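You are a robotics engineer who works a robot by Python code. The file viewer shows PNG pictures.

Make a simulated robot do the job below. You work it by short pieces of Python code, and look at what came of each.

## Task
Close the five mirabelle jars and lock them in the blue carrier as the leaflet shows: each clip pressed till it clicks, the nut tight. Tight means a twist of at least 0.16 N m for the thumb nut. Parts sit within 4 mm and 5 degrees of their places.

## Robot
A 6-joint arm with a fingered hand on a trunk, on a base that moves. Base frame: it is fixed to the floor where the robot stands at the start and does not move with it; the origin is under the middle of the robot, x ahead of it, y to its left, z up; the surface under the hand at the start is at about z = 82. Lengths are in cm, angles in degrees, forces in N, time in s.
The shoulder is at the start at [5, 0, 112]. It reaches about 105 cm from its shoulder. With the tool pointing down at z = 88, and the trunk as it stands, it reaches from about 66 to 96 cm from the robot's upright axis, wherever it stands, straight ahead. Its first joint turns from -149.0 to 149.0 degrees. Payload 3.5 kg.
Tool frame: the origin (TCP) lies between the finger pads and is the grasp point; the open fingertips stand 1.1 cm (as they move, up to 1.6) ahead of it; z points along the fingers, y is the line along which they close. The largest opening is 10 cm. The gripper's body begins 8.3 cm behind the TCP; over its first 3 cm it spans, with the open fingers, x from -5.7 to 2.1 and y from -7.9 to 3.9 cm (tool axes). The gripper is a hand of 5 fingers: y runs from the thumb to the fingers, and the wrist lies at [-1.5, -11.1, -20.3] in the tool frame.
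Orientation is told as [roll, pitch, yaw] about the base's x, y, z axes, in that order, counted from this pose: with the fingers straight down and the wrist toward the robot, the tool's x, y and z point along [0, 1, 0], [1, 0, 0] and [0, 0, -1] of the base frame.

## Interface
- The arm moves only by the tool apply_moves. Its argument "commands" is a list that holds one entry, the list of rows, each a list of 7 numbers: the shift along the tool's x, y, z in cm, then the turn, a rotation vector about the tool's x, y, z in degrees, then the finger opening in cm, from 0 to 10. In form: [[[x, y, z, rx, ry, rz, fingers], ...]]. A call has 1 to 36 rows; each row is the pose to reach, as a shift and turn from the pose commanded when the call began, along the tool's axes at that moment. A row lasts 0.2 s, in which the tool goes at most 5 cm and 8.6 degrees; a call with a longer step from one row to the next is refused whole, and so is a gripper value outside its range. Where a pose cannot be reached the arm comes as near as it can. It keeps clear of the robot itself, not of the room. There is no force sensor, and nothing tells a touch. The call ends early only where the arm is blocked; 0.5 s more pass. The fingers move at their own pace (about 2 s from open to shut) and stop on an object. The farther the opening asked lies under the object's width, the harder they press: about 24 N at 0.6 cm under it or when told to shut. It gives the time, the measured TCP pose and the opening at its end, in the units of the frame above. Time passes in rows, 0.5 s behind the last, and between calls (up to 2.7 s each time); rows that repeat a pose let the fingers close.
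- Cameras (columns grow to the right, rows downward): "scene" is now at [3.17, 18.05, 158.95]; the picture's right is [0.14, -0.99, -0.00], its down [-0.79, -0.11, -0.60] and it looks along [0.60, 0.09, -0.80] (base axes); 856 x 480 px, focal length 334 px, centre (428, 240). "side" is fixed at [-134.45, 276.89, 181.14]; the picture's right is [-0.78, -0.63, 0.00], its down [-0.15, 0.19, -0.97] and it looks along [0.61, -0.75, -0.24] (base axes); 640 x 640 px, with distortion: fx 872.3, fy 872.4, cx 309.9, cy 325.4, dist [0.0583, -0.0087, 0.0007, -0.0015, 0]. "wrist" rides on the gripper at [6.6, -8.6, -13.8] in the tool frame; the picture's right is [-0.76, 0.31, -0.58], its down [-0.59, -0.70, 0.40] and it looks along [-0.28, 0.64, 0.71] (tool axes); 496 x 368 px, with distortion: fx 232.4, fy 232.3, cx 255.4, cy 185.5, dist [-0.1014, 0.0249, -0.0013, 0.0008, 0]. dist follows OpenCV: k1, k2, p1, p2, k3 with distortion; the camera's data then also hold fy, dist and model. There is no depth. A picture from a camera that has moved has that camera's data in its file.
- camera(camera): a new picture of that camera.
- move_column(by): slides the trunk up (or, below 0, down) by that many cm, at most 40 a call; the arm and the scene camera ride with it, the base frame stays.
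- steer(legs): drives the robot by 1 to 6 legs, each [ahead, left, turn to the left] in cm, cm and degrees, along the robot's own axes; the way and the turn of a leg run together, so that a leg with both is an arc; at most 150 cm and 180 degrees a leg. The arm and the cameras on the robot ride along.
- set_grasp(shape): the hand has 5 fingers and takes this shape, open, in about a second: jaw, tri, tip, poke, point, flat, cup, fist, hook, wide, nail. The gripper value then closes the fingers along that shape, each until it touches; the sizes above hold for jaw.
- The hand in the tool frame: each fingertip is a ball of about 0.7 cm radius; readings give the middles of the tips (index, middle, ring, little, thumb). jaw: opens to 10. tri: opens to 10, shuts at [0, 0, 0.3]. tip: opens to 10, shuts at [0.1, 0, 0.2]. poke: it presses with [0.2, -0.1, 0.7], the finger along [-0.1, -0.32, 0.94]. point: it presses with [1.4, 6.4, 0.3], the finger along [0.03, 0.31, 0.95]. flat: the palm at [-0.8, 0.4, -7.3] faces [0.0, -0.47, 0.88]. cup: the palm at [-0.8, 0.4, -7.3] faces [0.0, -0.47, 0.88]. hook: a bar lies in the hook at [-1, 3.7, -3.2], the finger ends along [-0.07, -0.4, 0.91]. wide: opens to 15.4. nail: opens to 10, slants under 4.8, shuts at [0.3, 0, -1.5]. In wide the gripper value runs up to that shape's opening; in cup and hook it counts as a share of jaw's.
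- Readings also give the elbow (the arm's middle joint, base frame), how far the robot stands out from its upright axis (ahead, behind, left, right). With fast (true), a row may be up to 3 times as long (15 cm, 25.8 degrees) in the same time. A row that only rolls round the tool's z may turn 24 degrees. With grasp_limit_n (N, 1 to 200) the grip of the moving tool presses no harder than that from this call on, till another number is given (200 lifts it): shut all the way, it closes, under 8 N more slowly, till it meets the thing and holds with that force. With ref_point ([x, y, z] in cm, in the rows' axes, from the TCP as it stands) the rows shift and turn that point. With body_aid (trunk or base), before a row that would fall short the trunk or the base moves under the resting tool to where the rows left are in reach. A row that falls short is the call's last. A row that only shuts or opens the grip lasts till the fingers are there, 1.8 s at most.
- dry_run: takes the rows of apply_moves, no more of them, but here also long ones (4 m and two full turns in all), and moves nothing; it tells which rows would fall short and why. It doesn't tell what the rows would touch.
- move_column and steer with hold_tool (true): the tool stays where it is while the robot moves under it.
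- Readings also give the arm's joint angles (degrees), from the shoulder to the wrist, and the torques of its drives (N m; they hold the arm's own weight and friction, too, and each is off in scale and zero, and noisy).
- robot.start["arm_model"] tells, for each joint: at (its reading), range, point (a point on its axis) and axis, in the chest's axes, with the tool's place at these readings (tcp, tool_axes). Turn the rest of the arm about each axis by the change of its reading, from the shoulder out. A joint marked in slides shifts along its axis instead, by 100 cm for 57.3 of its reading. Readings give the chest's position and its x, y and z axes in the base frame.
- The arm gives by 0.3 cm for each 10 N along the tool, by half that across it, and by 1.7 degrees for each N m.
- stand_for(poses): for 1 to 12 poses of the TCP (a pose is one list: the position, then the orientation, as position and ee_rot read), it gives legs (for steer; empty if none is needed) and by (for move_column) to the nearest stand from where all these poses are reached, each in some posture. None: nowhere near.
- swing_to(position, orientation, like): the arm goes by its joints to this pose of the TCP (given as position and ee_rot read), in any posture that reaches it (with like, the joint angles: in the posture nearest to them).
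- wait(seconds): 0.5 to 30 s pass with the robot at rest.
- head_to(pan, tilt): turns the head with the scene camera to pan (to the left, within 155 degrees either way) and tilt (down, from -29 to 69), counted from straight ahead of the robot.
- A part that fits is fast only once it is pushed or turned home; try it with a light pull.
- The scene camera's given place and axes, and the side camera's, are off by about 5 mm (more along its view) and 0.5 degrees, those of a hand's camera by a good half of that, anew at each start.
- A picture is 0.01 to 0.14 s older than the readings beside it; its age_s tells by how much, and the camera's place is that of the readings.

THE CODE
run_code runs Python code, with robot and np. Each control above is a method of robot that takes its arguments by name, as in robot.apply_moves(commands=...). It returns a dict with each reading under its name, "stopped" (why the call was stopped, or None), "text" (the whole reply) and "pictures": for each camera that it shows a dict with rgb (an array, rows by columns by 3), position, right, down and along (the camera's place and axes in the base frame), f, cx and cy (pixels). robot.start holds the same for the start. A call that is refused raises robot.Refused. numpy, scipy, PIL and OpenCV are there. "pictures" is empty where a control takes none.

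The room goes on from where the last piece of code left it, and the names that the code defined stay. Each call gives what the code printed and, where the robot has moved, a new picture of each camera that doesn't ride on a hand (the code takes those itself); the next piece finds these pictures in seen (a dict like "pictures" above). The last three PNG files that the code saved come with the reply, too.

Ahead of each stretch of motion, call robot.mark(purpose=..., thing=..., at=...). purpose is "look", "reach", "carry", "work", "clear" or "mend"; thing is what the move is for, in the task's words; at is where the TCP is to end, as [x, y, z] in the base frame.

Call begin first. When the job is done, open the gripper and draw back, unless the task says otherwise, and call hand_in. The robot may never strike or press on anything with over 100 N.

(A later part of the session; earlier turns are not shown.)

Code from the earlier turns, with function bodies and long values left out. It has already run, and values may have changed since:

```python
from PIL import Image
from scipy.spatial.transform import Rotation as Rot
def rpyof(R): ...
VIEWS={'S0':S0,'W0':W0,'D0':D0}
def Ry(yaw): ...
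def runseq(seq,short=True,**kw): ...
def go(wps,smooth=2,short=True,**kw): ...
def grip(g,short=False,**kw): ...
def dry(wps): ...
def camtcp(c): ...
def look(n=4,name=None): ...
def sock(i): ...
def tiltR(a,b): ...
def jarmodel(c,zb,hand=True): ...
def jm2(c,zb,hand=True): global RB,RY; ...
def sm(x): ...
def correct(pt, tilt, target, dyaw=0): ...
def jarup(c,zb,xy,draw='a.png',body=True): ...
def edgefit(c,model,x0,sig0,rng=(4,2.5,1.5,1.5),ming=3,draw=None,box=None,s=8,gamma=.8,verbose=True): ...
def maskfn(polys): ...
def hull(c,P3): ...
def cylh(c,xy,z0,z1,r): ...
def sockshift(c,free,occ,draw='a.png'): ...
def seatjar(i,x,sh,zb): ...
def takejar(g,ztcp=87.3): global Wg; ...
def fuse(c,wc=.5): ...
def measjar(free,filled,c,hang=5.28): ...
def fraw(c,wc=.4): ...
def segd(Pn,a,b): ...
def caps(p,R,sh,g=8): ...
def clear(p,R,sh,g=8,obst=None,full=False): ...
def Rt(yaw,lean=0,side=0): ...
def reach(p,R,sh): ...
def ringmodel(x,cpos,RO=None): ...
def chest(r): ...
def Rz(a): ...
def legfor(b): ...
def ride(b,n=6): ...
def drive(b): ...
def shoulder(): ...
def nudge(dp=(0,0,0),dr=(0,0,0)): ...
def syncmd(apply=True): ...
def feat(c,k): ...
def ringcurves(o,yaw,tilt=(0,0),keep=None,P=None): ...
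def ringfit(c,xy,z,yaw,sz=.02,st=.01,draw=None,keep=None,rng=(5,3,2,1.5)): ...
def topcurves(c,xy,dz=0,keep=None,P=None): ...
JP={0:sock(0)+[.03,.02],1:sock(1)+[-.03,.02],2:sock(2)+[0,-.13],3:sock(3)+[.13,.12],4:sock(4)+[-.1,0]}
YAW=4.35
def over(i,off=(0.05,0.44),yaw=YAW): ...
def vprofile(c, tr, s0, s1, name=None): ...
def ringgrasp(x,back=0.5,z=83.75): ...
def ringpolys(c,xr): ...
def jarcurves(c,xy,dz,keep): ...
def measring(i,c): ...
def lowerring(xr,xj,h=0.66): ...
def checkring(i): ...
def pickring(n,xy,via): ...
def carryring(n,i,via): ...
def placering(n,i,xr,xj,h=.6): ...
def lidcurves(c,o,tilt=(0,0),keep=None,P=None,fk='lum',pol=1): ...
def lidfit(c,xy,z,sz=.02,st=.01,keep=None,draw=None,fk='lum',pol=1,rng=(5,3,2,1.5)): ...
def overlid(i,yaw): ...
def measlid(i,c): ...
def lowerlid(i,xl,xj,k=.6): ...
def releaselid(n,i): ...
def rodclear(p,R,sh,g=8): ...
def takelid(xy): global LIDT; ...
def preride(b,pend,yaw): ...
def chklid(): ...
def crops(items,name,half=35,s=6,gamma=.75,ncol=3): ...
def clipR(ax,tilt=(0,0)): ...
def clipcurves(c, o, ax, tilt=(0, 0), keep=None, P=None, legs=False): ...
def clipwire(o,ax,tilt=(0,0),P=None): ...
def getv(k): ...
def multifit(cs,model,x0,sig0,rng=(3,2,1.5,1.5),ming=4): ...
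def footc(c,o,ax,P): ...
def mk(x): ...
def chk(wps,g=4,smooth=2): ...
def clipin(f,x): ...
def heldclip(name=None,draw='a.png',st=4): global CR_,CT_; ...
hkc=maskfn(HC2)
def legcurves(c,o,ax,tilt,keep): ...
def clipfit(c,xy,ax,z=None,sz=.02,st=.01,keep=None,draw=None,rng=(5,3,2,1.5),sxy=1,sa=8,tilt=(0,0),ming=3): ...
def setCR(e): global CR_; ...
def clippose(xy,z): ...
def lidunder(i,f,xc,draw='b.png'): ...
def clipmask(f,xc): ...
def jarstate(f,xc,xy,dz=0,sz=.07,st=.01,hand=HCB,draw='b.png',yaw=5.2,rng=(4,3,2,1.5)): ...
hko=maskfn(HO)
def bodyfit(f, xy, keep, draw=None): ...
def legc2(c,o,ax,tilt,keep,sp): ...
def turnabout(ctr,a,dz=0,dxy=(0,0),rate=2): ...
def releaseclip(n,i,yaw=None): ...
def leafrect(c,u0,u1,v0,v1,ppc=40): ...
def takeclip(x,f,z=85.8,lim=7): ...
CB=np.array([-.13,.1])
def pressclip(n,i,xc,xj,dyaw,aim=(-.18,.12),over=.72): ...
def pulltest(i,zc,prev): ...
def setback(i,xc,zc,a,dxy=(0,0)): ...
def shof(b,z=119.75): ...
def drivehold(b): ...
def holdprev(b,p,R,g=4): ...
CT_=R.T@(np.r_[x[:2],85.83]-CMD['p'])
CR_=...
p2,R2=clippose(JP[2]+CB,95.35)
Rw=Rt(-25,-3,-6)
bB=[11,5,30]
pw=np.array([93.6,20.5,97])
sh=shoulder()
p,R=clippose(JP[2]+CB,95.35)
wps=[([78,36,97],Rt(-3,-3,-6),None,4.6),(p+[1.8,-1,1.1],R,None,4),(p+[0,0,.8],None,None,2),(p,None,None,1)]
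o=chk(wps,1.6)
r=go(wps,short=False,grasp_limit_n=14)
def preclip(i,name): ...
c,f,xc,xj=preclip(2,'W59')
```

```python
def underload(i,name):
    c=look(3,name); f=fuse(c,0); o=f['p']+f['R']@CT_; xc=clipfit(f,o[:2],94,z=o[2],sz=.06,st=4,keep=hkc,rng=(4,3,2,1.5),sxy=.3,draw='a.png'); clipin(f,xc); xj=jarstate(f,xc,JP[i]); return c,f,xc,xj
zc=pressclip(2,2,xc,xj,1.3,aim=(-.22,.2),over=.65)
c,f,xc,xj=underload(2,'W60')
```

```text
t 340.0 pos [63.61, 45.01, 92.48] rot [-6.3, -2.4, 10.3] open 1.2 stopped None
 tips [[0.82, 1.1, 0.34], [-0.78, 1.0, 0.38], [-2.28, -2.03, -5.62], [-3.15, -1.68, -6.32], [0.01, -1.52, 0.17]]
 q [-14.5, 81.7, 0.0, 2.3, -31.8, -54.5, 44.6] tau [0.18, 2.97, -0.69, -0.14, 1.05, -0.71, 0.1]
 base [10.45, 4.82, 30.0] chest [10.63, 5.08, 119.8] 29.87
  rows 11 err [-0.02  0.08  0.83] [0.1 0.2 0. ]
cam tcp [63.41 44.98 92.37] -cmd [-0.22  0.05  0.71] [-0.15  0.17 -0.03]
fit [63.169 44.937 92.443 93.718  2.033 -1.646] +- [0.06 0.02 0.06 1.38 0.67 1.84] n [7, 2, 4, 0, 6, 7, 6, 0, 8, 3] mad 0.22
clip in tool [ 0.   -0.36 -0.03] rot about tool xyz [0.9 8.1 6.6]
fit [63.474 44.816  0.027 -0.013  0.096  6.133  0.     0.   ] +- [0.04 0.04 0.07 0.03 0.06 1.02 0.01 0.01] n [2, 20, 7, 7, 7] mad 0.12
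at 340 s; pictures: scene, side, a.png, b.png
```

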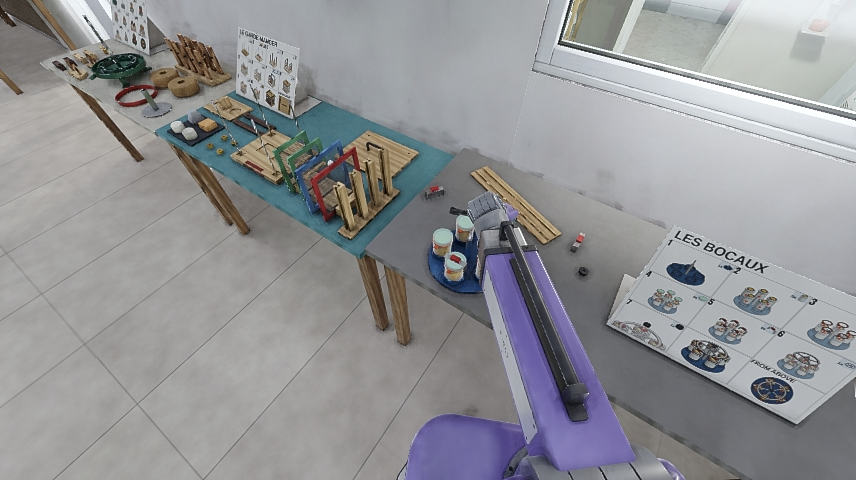

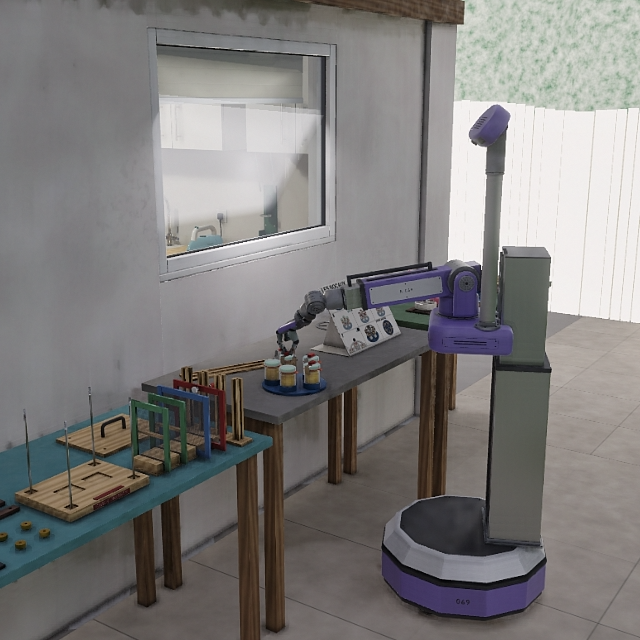

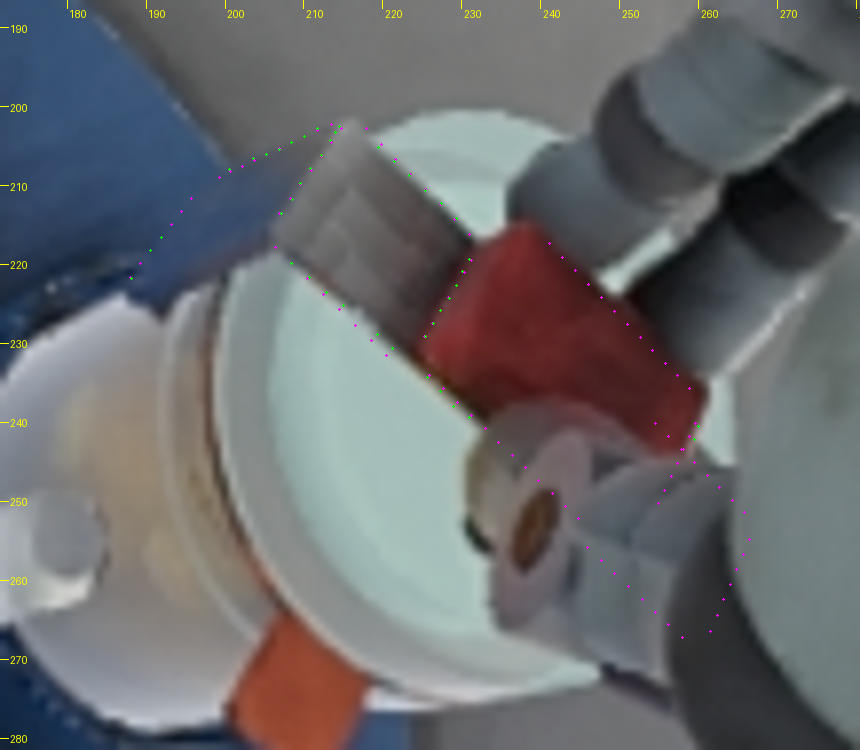

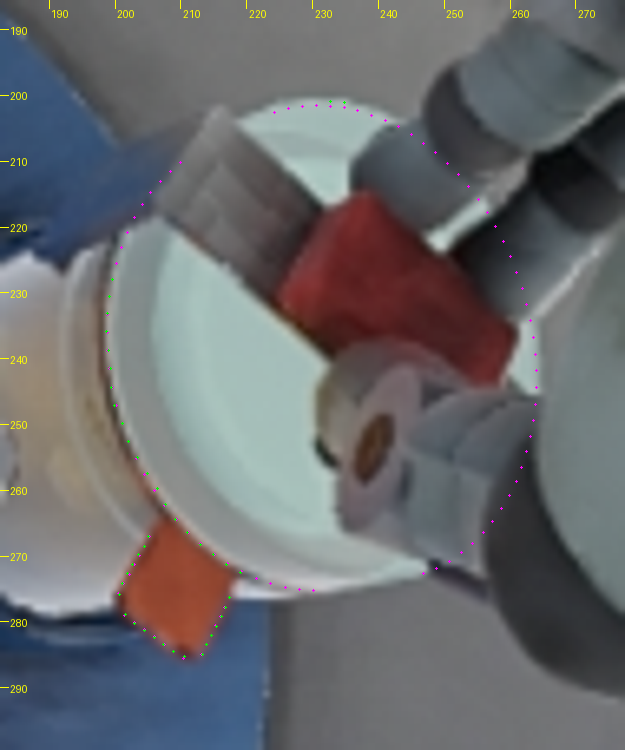

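```python
zc+=.07
c,f,xc,xj=pulltest(2,zc,VIEWS['W60'])
```

```text
t 341.3 pos [63.66, 44.81, 92.73] rot [-6.4, -2.4, 10.3] open 1.23 stopped None
 tips [[0.85, 1.12, 0.36], [-1.13, 0.96, 0.28], [-2.28, -2.03, -5.62], [-3.15, -1.68, -6.32], [0.01, -1.6, 0.21]]
 q [-14.4, 82.1, 0.0, 2.2, -31.7, -54.8, 44.2] tau [0.08, 13.95, -1.18, -3.83, -0.46, 0.45, 0.26]
 base [10.45, 4.82, 30.0] chest [10.74, 5.12, 119.79] 29.86
  rows 4 err [ 0.03 -0.12 -0.14] [-0.   0.1  0. ]
cam tcp [63.56 44.83 92.81] -cmd [-0.07 -0.1  -0.06] [-0.22  0.18 -0.11]
fit [63.274 44.809 92.833 93.406  2.397 -0.091] +- [0.06 0.02 0.06 1.03 0.63 1.8 ] n [7, 1, 3, 2, 6, 7, 6, 0, 8, 4] mad 0.19
clip in tool [-0.01 -0.35 -0.03] rot about tool xyz [2.4 8.7 6.8]
fit [63.534 44.664  0.363 -0.011  0.102  4.519  0.    -0.   ] +- [0.04 0.04 0.07 0.03 0.06 1.04 0.01 0.01] n [1, 21, 7, 7, 7] mad 0.13
at 341 s; pictures: scene, side, a.png, b.png
```

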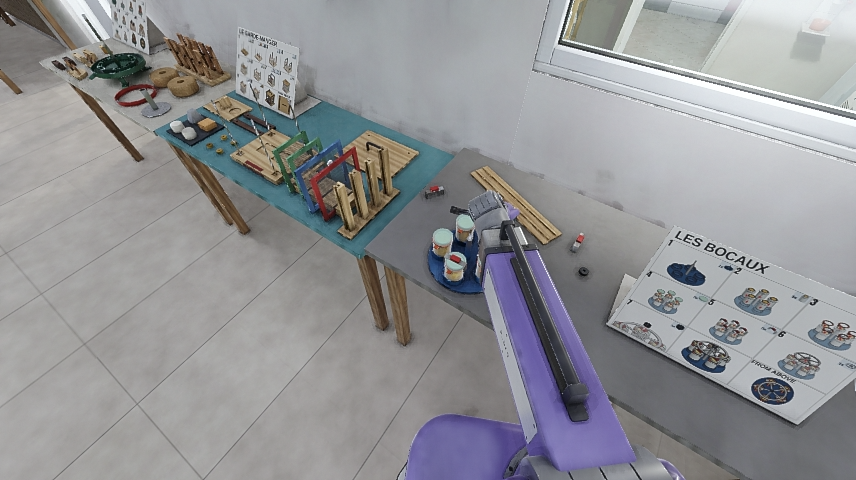

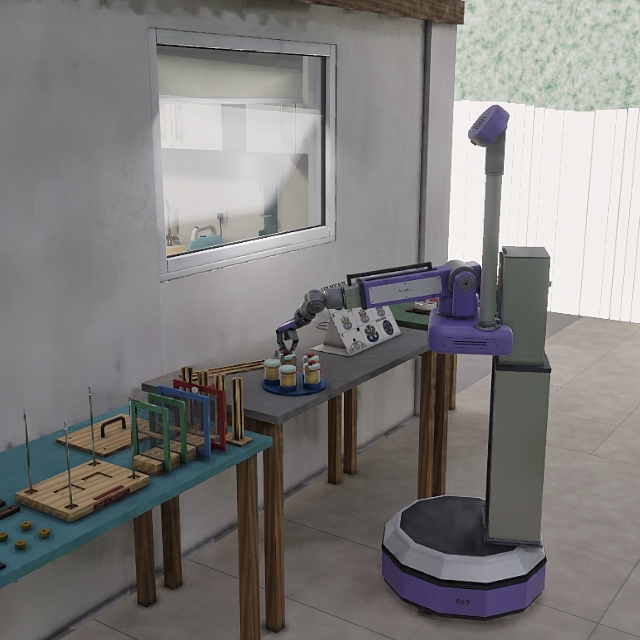

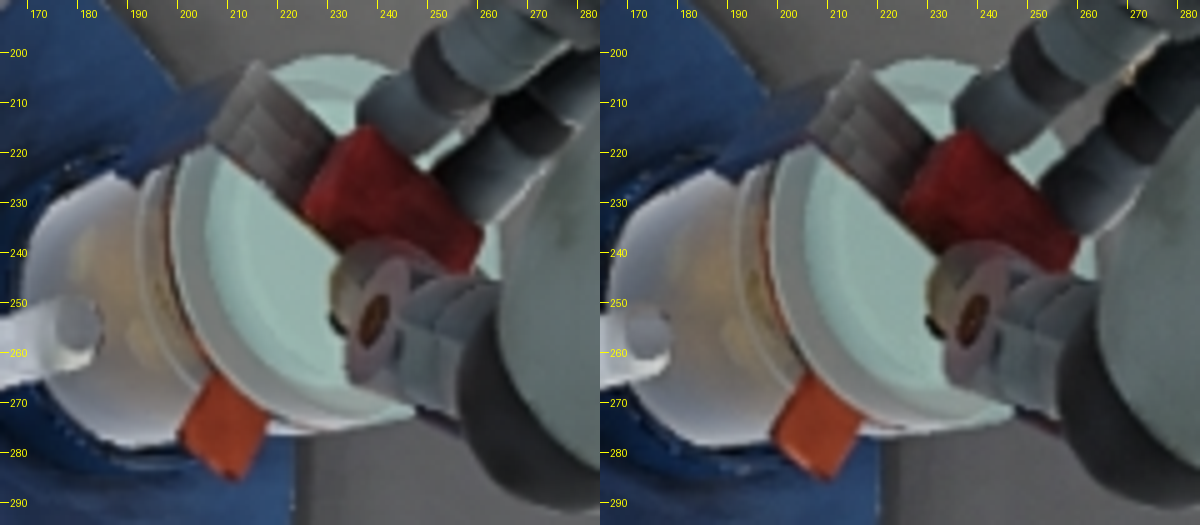

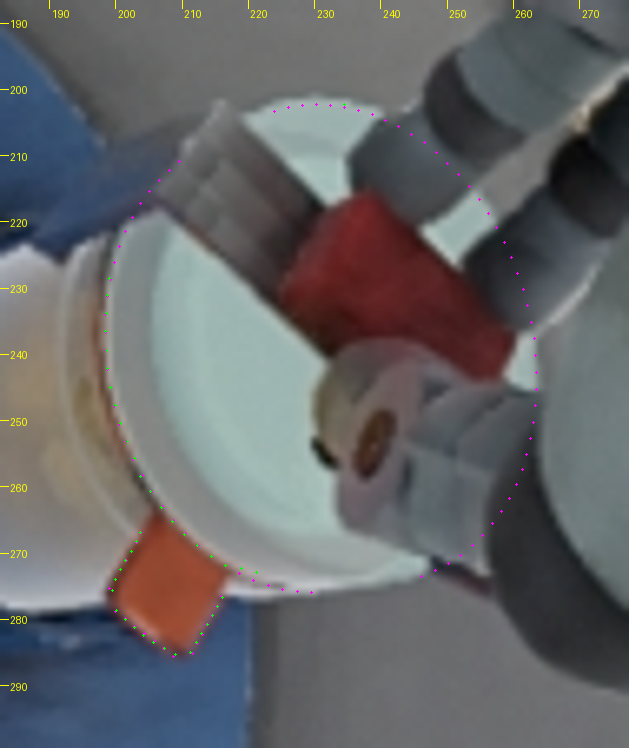

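```python
c,f,xc,xj=setback(2,xc,zc,-.5,(-.04,.08))
```

```text
t 342.4 pos [63.6, 45.06, 92.46] rot [-6.5, -2.3, 9.8] open 1.02 stopped None
 tips [[0.87, 1.22, 0.27], [-0.92, 1.0, 0.41], [-2.28, -2.03, -5.62], [-3.15, -1.68, -6.32], [0.03, -1.57, 0.25]]
 q [-14.7, 81.9, 0.0, 2.3, -32.1, -55.0, 45.2] tau [-0.08, 10.99, -0.76, -3.35, 0.13, -0.01, 0.2]
 base [10.45, 4.82, 30.0] chest [10.71, 5.09, 119.8] 29.86
  rows 3 err [0.01 0.05 0.06] [-0.1  0.2 -0. ]
cam tcp [63.5  44.98 92.57] -cmd [-0.09 -0.03  0.17] [-0.15  0.2  -0.09]
fit [63.24  44.963 92.478 93.433  1.429  0.144] +- [0.07 0.03 0.06 1.5  0.71 1.8 ] n [7, 2, 4, 0, 7, 7, 6, 0, 6, 4] mad 0.22
clip in tool [-0.   -0.34 -0.04] rot about tool xyz [2.7 7.8 6.2]
fit [63.495 44.82   0.024 -0.012  0.095  4.962  0.    -0.   ] +- [0.04 0.04 0.07 0.03 0.06 1.02 0.01 0.01] n [2, 20, 7, 7, 7] mad 0.15
at 342 s; pictures: scene, side, b.png
```

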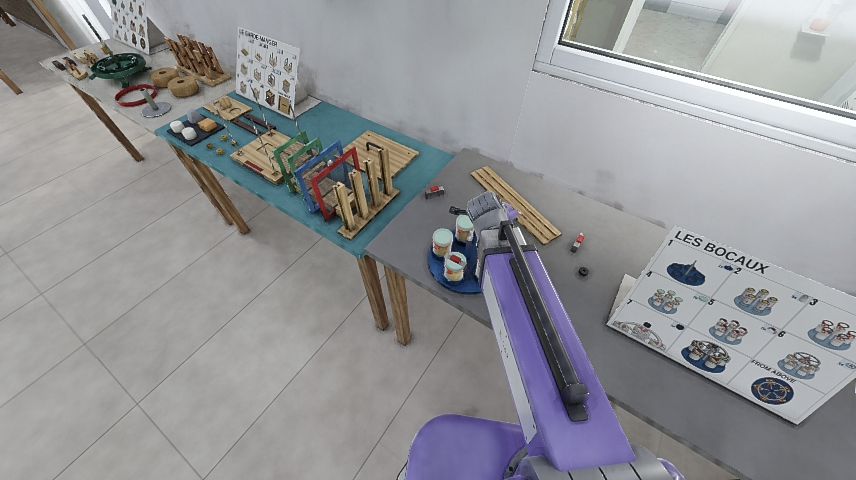

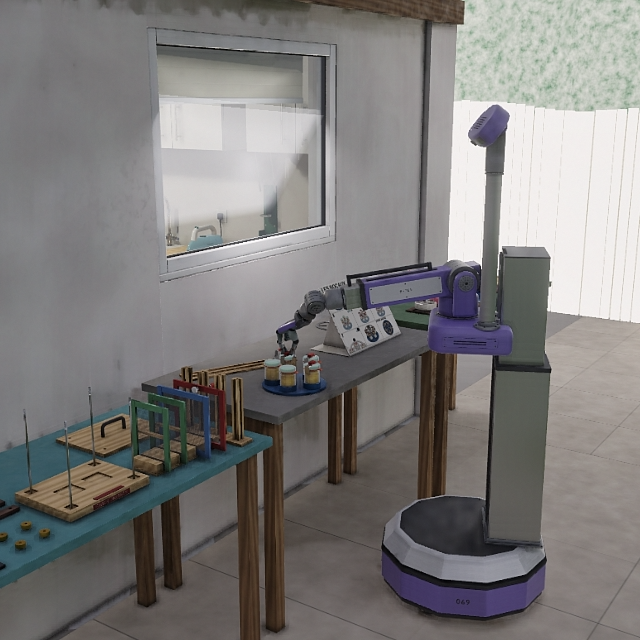

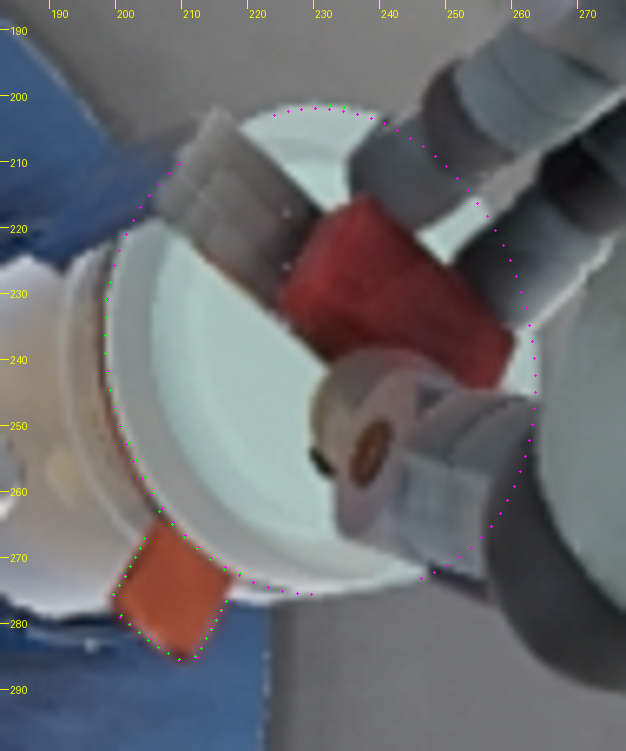

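```python
c,f,xc,xj=releaseclip(2,2,yaw=4)
sh=shoulder()
wps=[([69,40,96],-22,4,3),([79,29,93],-70,None,3),([83.2,24.9,89.6],-88,None,2.6),([83.25,24.8,88.4],None,None,1.5)]
o=chk(wps); dry(wps)
```

```text
t 344.7 pos [63.55, 45.07, 92.43] rot [-6.5, -2.3, 9.8] open 3.72 stopped None
  rows 1 err [-0.04  0.06  0.03] [-0.1  0.2 -0. ]
t 345.7 pos [63.6, 44.87, 95.14] rot [0.1, 0.0, 4.0] open 3.69 stopped None
  rows 3 err [ 0.01 -0.14 -0.06] [ 0.1  0.  -0. ]
cam tcp [63.55 44.94 95.2 ] -cmd [-0.04 -0.07  0.  ] [0.08 0.01 0.03]
fit [63.439 44.901 92.504 95.129  2.013 -1.226] +- [0.05 0.03 0.08 0.59 0.67 1.4 ] n [7, 5, 9, 12, 7, 7, 9, 2, 7, 4] mad 0.19
fit [63.666 44.872  0.085 -0.072  0.084  5.825 -0.    -0.   ] +- [0.03 0.02 0.05 0.03 0.06 0.99 0.01 0.01] n [25, 22, 7, 7, 7] mad 0.09
JP [63.402 44.786]
rows 15 leaf (np.float64(13.0), 'palm') rod (np.float64(3.9), 'thumb') L 51.9 72.9 q5 95.5
15 every row is in reach
fingertips at the last pose, as now bent (base frame): [[84.2, 22.4, 88.0], [82.4, 22.3, 88.0], [80.9, 26.4, 92.5], [79.9, 26.3, 93.3], [83.2, 27.4, 88.1]]
at 346 s; pictures: scene, side, a.png, b.png
```

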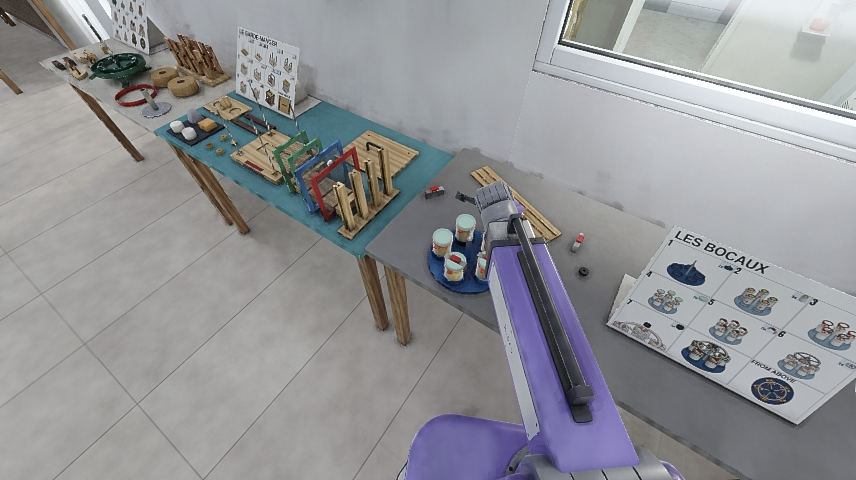

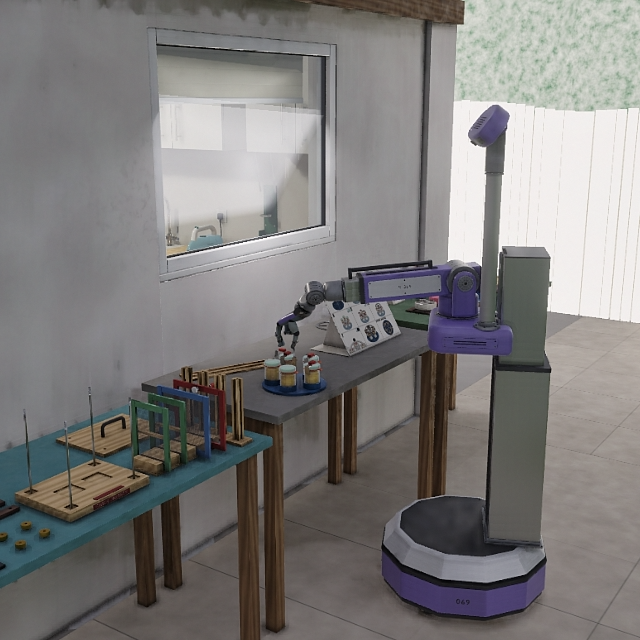

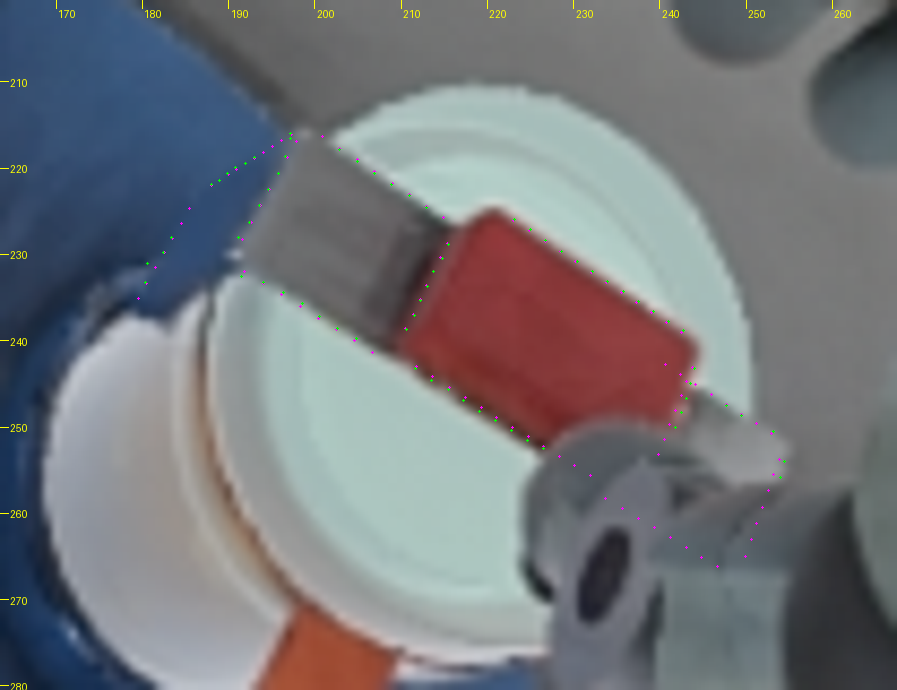

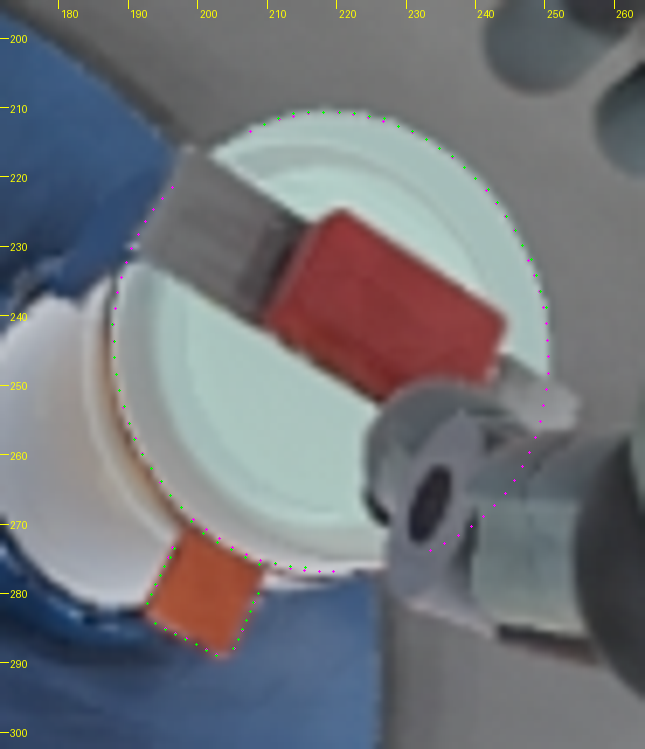

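```python
robot.mark(purpose='reach',thing='fourth clip',at=[83.25,24.8,85.85])
r=go(wps,short=False)
c=look(4,'W61'); f=fuse(c); x=clipfit(f,[83.2,24.86],2,keep=hko,draw='a.png')
Image.fromarray(c['rgb']).resize((992,736),Image.BICUBIC).save('b.png')
```

```text
t 349.6 pos [83.25, 24.94, 88.36] rot [-0.1, 0.1, -87.9] open 4.04 stopped None
 tips [[0.97, 2.71, 0.44], [-0.83, 2.65, 0.38], [-2.37, -1.7, -4.08], [-3.27, -1.63, -4.91], [-0.05, -2.76, 0.35]]
 q [6.8, 81.4, 0.0, 14.2, -34.1, -95.3, 112.0] tau [-0.58, 16.43, -0.59, -3.62, -0.39, -0.48, 0.29]
 base [10.45, 4.82, 30.0] chest [10.79, 5.07, 119.8] 29.86
  rows 15 err [ 0.    0.14 -0.04] [0.1 0.1 0.1]
cam tcp [83.18 24.84 88.35] -cmd [-0.07  0.04 -0.05] [0.22 0.09 0.11]
fit [83.181 24.924 85.83   1.947 -0.    -0.   ] +- [0.02 0.02 0.02 0.41 0.01 0.01] n [7, 7, 9, 12, 8, 7, 12, 2, 7, 7] mad 0.17
at 350 s; pictures: scene, side, a.png, b.png
```

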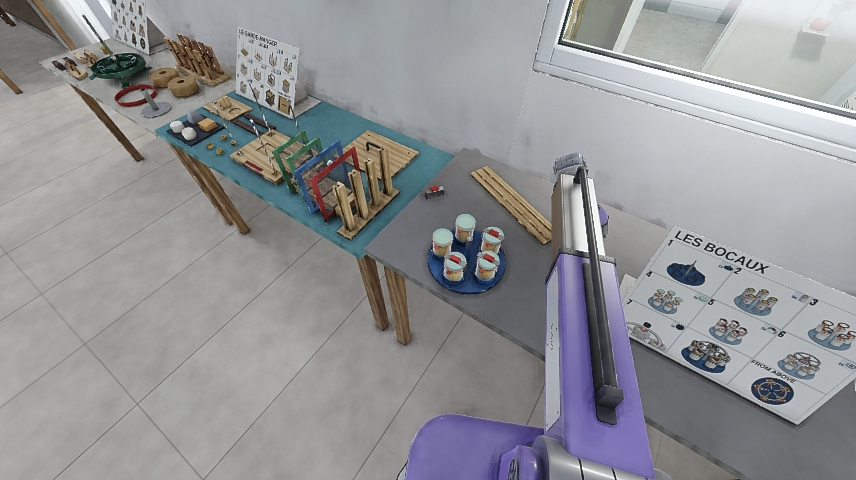

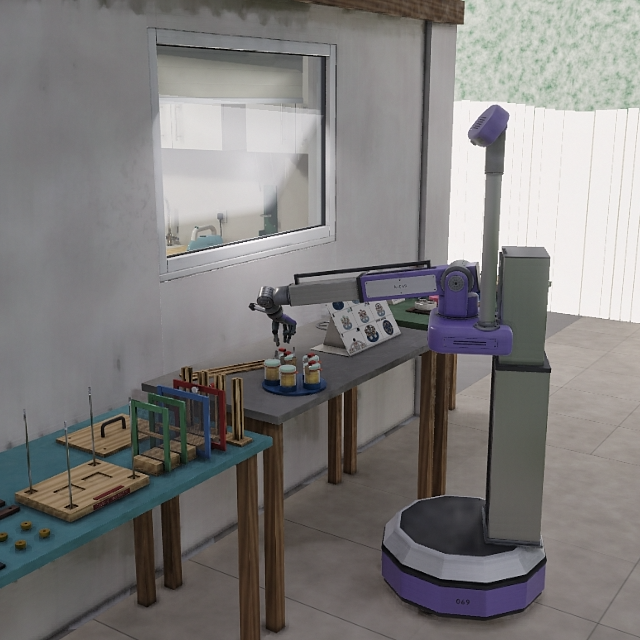

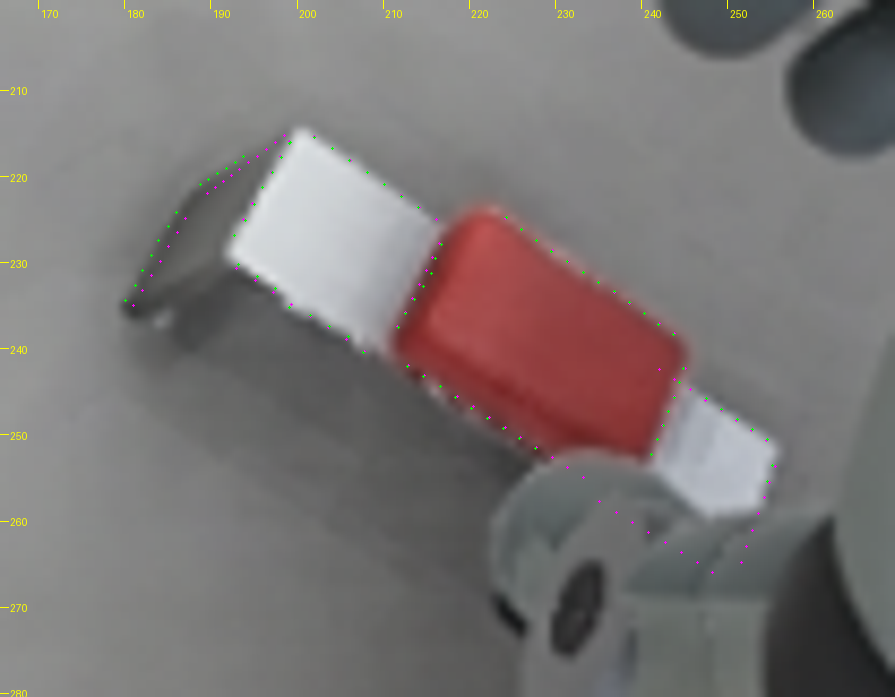

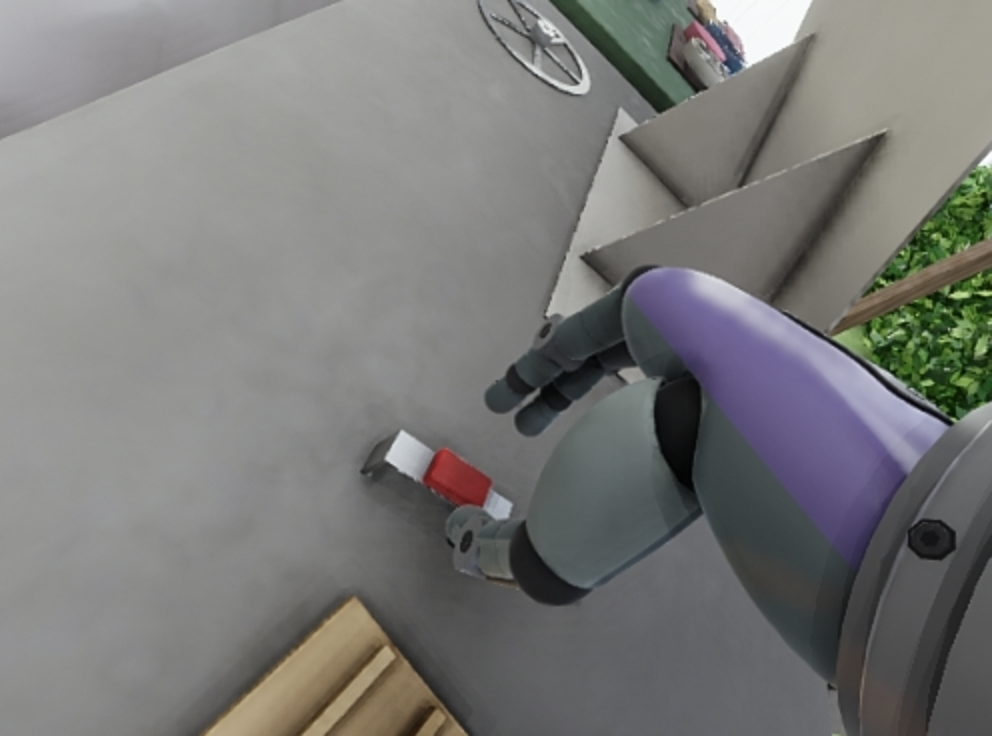

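```python
xy=takeclip(x,f,z=85.85)
setCR([0,0,0]); CT_=np.array([.08,-.2,.02])
robot.mark(purpose='carry',thing='fourth clip',at=[*JP[3],95.4])
r=go([([*xy,87.1],None,None,.6),([82.3,27.5,91],-80,None,2.5)],smooth=1,short=False,grasp_limit_n=14)
c,f,xc=heldclip('W62',draw='c.png')
e=np.degrees(Rot.from_matrix(CR_@np.diag([1,-1,-1])).as_rotvec()); assert np.abs(e[:2]).max()<4.5 and abs(e[2])<8 and abs(CT_[0])<.35
setCR([0,0,e[2]]); p,R=clippose(JP[3]+[-.12,.14],95.35)
wps=[([76,42,96.5],-35,None,4),(p+[3,-1,1.2],R,None,4),(p+[0,0,.8],None,None,2),(p,None,None,1)]
o=chk(wps,1.6); assert o[0]>2 and o[1]>1 and o[2]>48.5
r=go(wps,short=False)
c,f,xc,xj=preclip(3,'W63')
```

```text
t 350.8 pos [83.16, 24.73, 85.9] rot [-0.1, 0.1, -87.9] open 3.35 stopped None
  rows 4 err [ 0.04 -0.01  0.05] [0.1 0.1 0.2]
[-0.01, 17.31, -0.37, -4.91, -0.35, -0.45, 0.24]
t 352.4 pos [83.16, 24.73, 85.9] rot [-0.1, 0.1, -87.9] open 1.57 stopped None
 tips [[0.76, 1.46, 0.25], [-0.78, 1.37, 0.45], [-2.25, -1.71, -4.2], [-3.34, -1.59, -5.01], [0.0, -1.43, 0.21]]
 q [6.8, 79.4, 0.0, 14.4, -34.1, -93.6, 113.1] tau [0.29, 16.91, -0.58, -4.52, -0.4, -0.51, 0.31]
 base [10.45, 4.82, 30.0] chest [10.71, 5.18, 119.81] 29.87
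  rows 1 err [ 0.04 -0.01  0.05] [0.1 0.1 0.2]
t 354.0 pos [82.2, 27.73, 91.01] rot [-0.1, 0.0, -80.0] open 1.33 stopped None
 tips [[0.85, 1.2, 0.33], [-0.9, 1.21, 0.32], [-2.37, -2.01, -5.51], [-3.22, -1.73, -6.34], [0.01, -1.45, 0.29]]
 q [4.2, 83.3, 0.0, 13.4, -35.4, -94.0, 106.4] tau [-0.63, 17.21, -0.57, -1.99, -0.42, -0.49, 0.28]
 base [10.45, 4.82, 30.0] chest [10.71, 5.19, 119.8] 29.86
  rows 6 err [-0.1   0.23  0.01] [-0.   0.1  0. ]
cam tcp [82.32 27.75 90.99] -cmd [ 0.02  0.25 -0.01] [-0.05  0.3   0.09]
fit [82.267 27.771 90.984  6.085  1.253 -2.326] +- [0.02 0.05 0.05 1.11 1.76 0.53] n [7, 4, 4, 0, 7, 7, 7, 0, 8, 7] mad 0.19
clip in tool [ 0.02 -0.15  0.02] rot about tool xyz [0.9 2.6 3.9]
rows 16 leaf (np.float64(14.9), 'palm') rod (np.float64(4.2), 'thumb') L 57.2 70.9 q5 93.0
t 358.1 pos [62.89, 54.18, 95.23] rot [-0.3, 0.2, 8.3] open 1.33 stopped None
 tips [[0.77, 1.22, 0.31], [-0.98, 1.16, 0.35], [-2.32, -1.95, -5.52], [-3.22, -1.73, -6.34], [-0.09, -1.43, 0.23]]
 q [-19.6, 85.9, 0.0, 5.3, -27.3, -59.6, 49.6] tau [0.14, 13.57, -1.0, -1.59, -0.09, 0.4, 0.23]
 base [10.45, 4.82, 30.0] chest [10.76, 5.15, 119.78] 29.87
  rows 16 err [ 0.02  0.05 -0.14] [-0.3  0.2  0. ]
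cam tcp [62.82 54.09 95.32] -cmd [-0.05 -0.04 -0.05] [-0.29  0.12 -0.07]
fit [62.718 54.092 95.308 96.811  2.649  0.021] +- [0.06 0.02 0.05 1.21 0.55 1.59] n [7, 4, 3, 0, 8, 7, 6, 0, 8, 5] mad 0.15
clip in tool [-0.02 -0.15  0.01] rot about tool xyz [-0.5  2.9  1.5]
fit [62.83  53.973 -0.005  0.033  0.094  7.015 -0.     0.   ] +- [0.03 0.03 0.07 0.03 0.06 1.01 0.01 0.01] n [5, 19, 7, 7, 7] mad 0.1
pad-lid [-0.112  0.119] feet-lid [-0.114  0.295] JP [62.839 53.982]
at 358 s; pictures: scene, side, c.png, a.png, b.png
```

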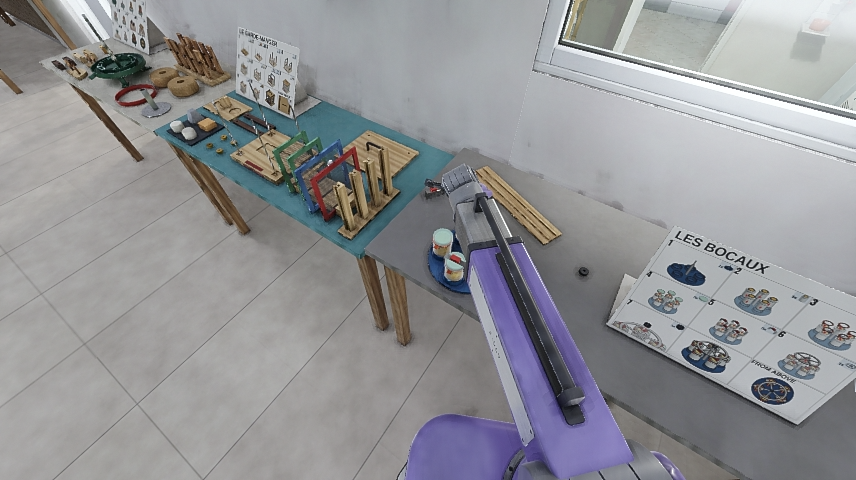

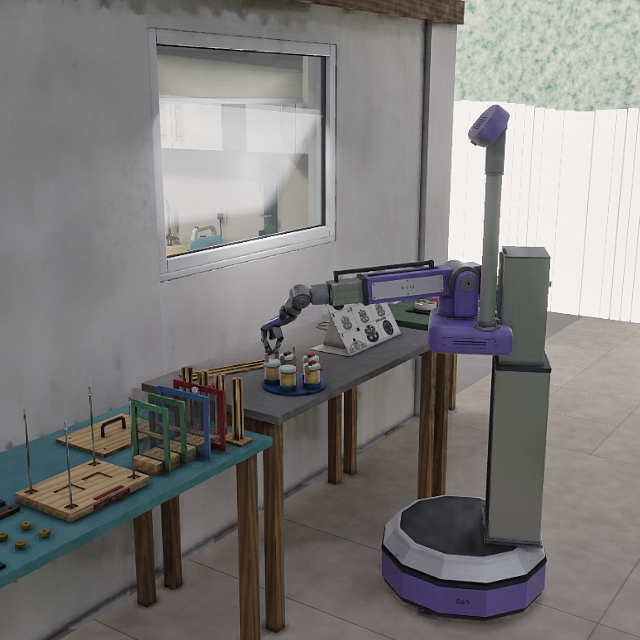

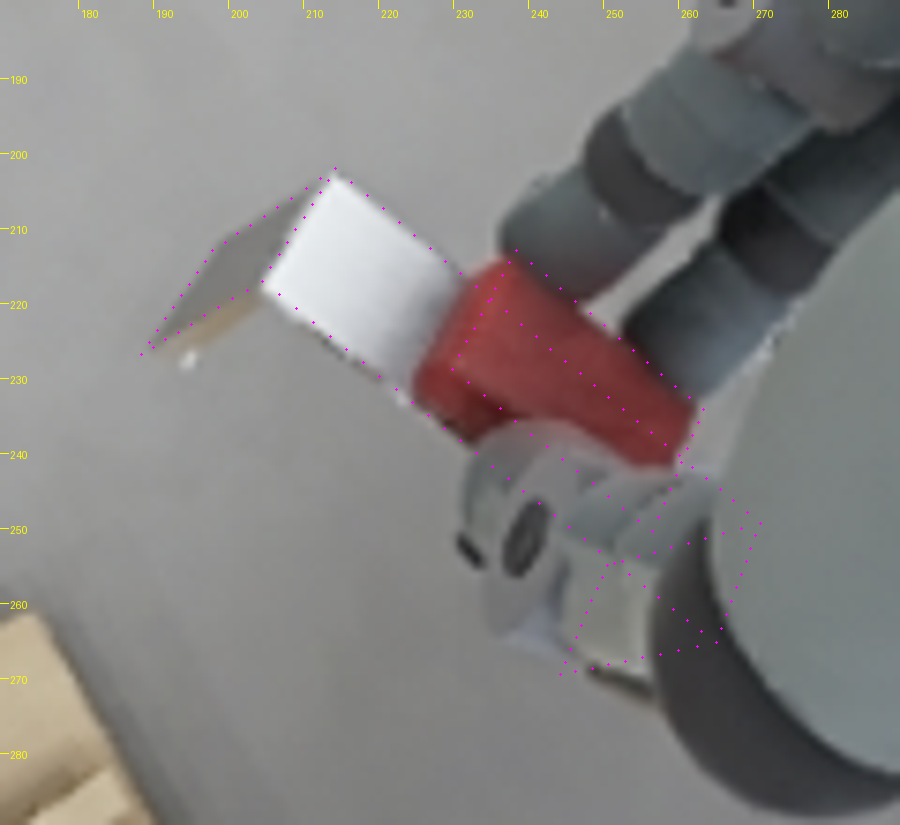

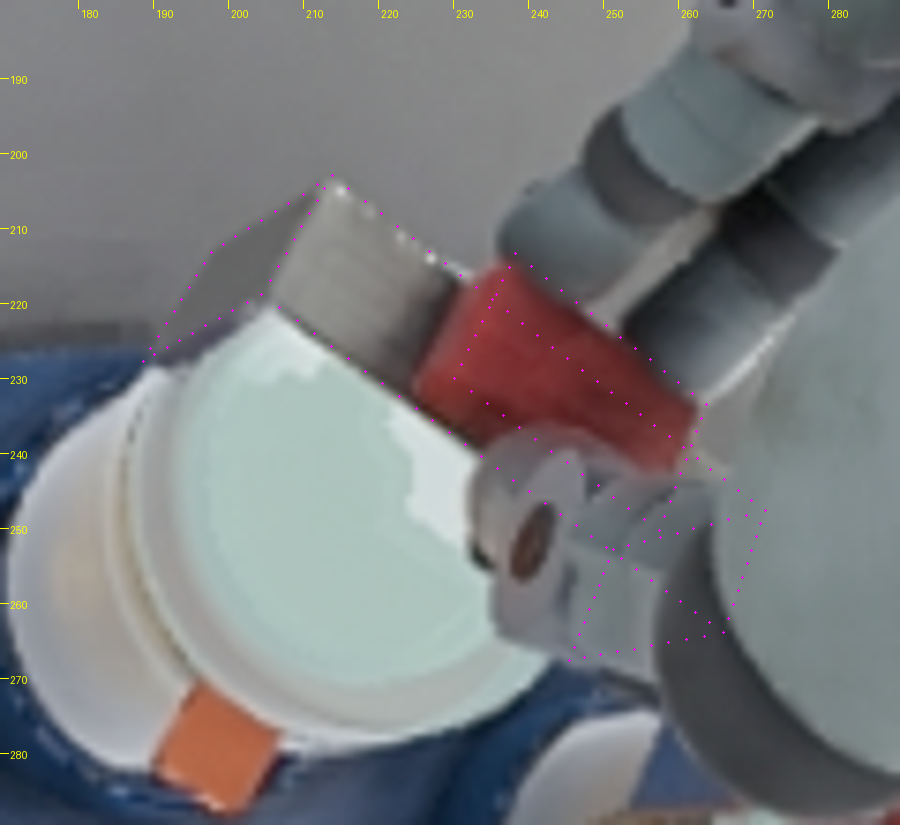

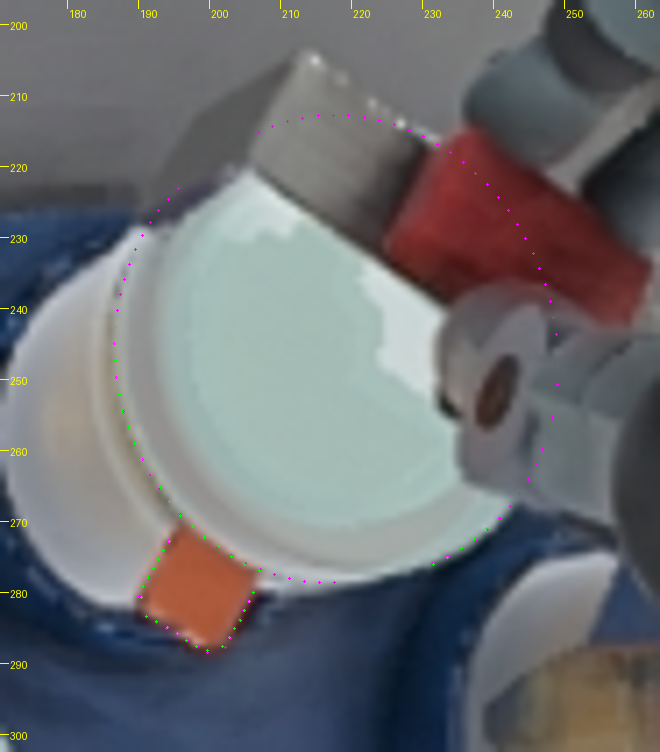

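```python
zc=pressclip(3,3,xc,xj,-.8,aim=(-.2,.18),over=.65)
c,f,xc,xj=underload(3,'W64')
```

```text
t 360.5 pos [62.77, 54.01, 92.46] rot [-0.1, -0.2, 7.2] open 1.08 stopped None
 tips [[0.97, 1.17, 0.31], [-0.85, 1.18, 0.22], [-2.32, -1.95, -5.52], [-3.22, -1.73, -6.34], [-0.09, -1.43, 0.23]]
 q [-19.9, 82.9, 0.0, 5.5, -29.1, -57.3, 52.8] tau [-1.08, 5.22, -1.1, -0.98, 1.22, -0.72, 0.16]
 base [10.45, 4.81, 30.0] chest [10.67, 5.05, 119.77] 29.86
  rows 11 err [-0.01 -0.18  0.78] [-0.1 -0.2 -0.3]
cam tcp [62.65 54.14 92.38] -cmd [-0.13 -0.04  0.7 ] [-0.22 -0.2  -0.26]
fit [62.556 53.983 92.431 95.798  2.324 -0.784] +- [0.06 0.02 0.06 1.27 0.55 1.64] n [7, 4, 3, 0, 8, 7, 6, 0, 9, 5] mad 0.14
clip in tool [-0.07 -0.17 -0.01] rot about tool xyz [-0.9  2.4  1.4]
fit [62.768 53.966  0.023  0.019  0.093  6.447  0.    -0.   ] +- [0.03 0.03 0.07 0.03 0.06 1.01 0.01 0.01] n [4, 20, 7, 7, 7] mad 0.09
at 361 s; pictures: scene, side, a.png, b.png
```

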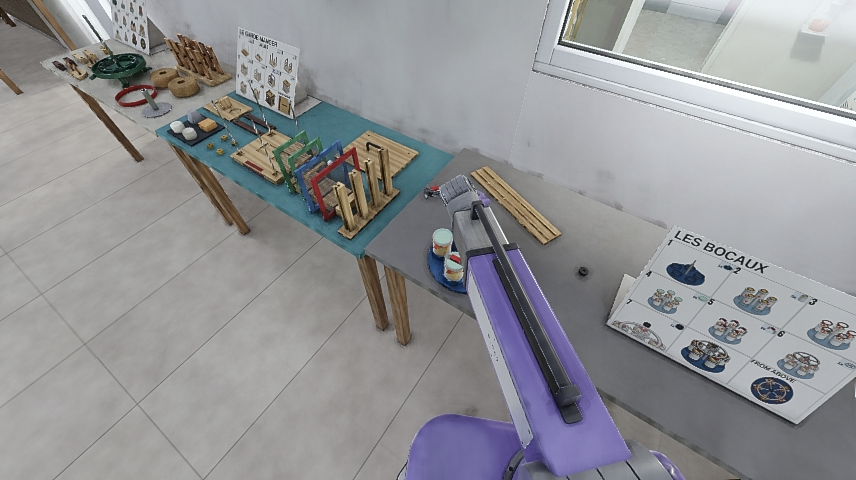

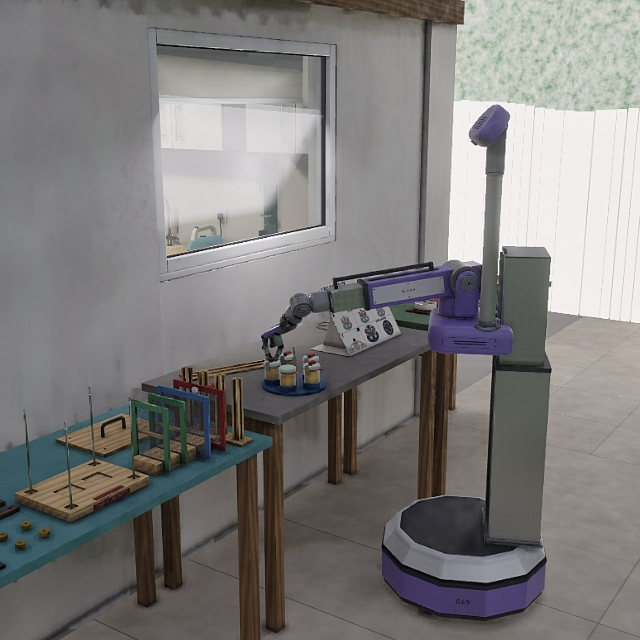

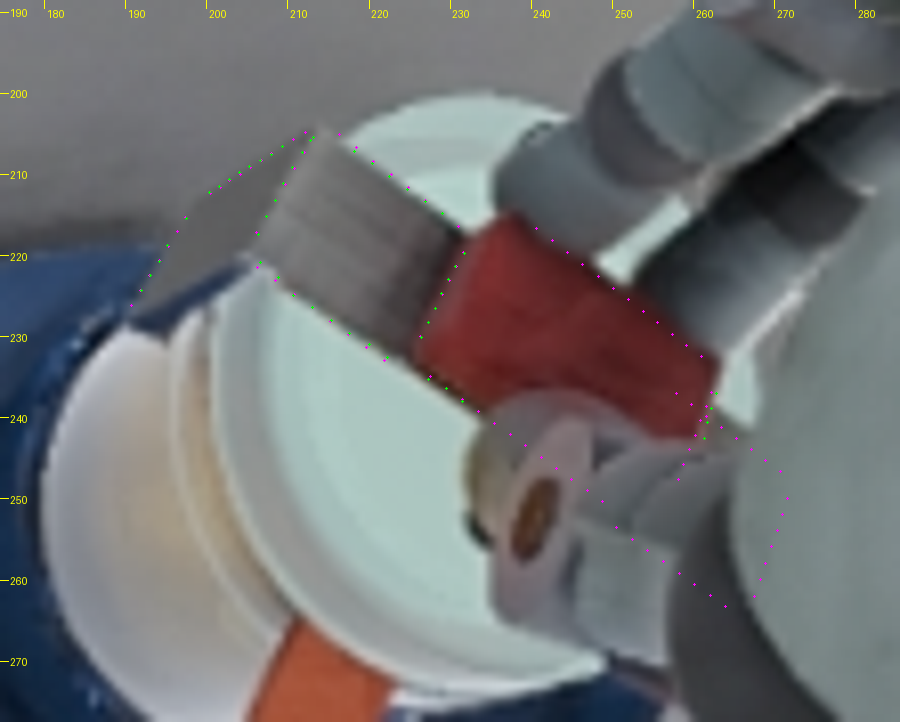

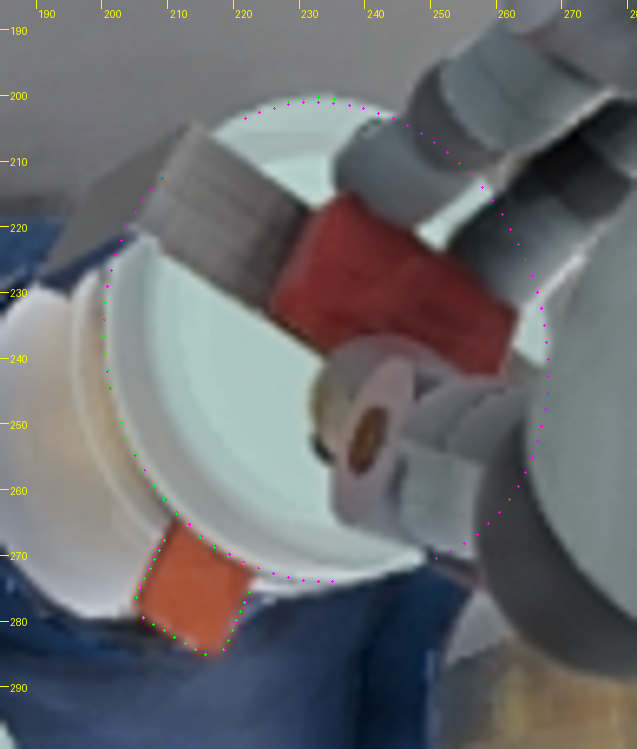

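```python
zc+=.05
c,f,xc,xj=pulltest(3,zc,VIEWS['W64'])
```

```text
t 361.6 pos [62.92, 54.26, 92.69] rot [-0.3, 0.1, 7.4] open 1.07 stopped None
 tips [[0.97, 1.17, 0.31], [-0.85, 1.18, 0.22], [-2.32, -1.95, -5.52], [-3.22, -1.73, -6.34], [-0.09, -1.43, 0.23]]
 q [-19.9, 83.4, 0.0, 5.5, -28.8, -58.0, 52.4] tau [-0.2, 16.14, -0.69, -3.1, -0.29, 0.42, 0.28]
 base [10.45, 4.82, 30.0] chest [10.77, 5.18, 119.7] 29.87
  rows 4 err [ 0.14  0.07 -0.19] [-0.3  0.1 -0.1]
cam tcp [62.86 54.16 92.88] -cmd [ 0.08 -0.02  0.  ] [-0.53 -0.07 -0.24]
fit [62.566 54.177 92.825 95.717  0.962 -1.224] +- [0.05 0.02 0.05 1.2  0.59 1.93] n [7, 3, 3, 0, 7, 7, 6, 0, 8, 5] mad 0.17
clip in tool [ 0.01 -0.27  0.  ] rot about tool xyz [-1.4  1.2  1.7]
fit [62.82  54.115  0.371  0.031  0.094  6.166  0.    -0.   ] +- [0.03 0.03 0.06 0.03 0.06 1.01 0.01 0.01] n [5, 20, 7, 7, 7] mad 0.12
at 362 s; pictures: scene, side, a.png, b.png
```

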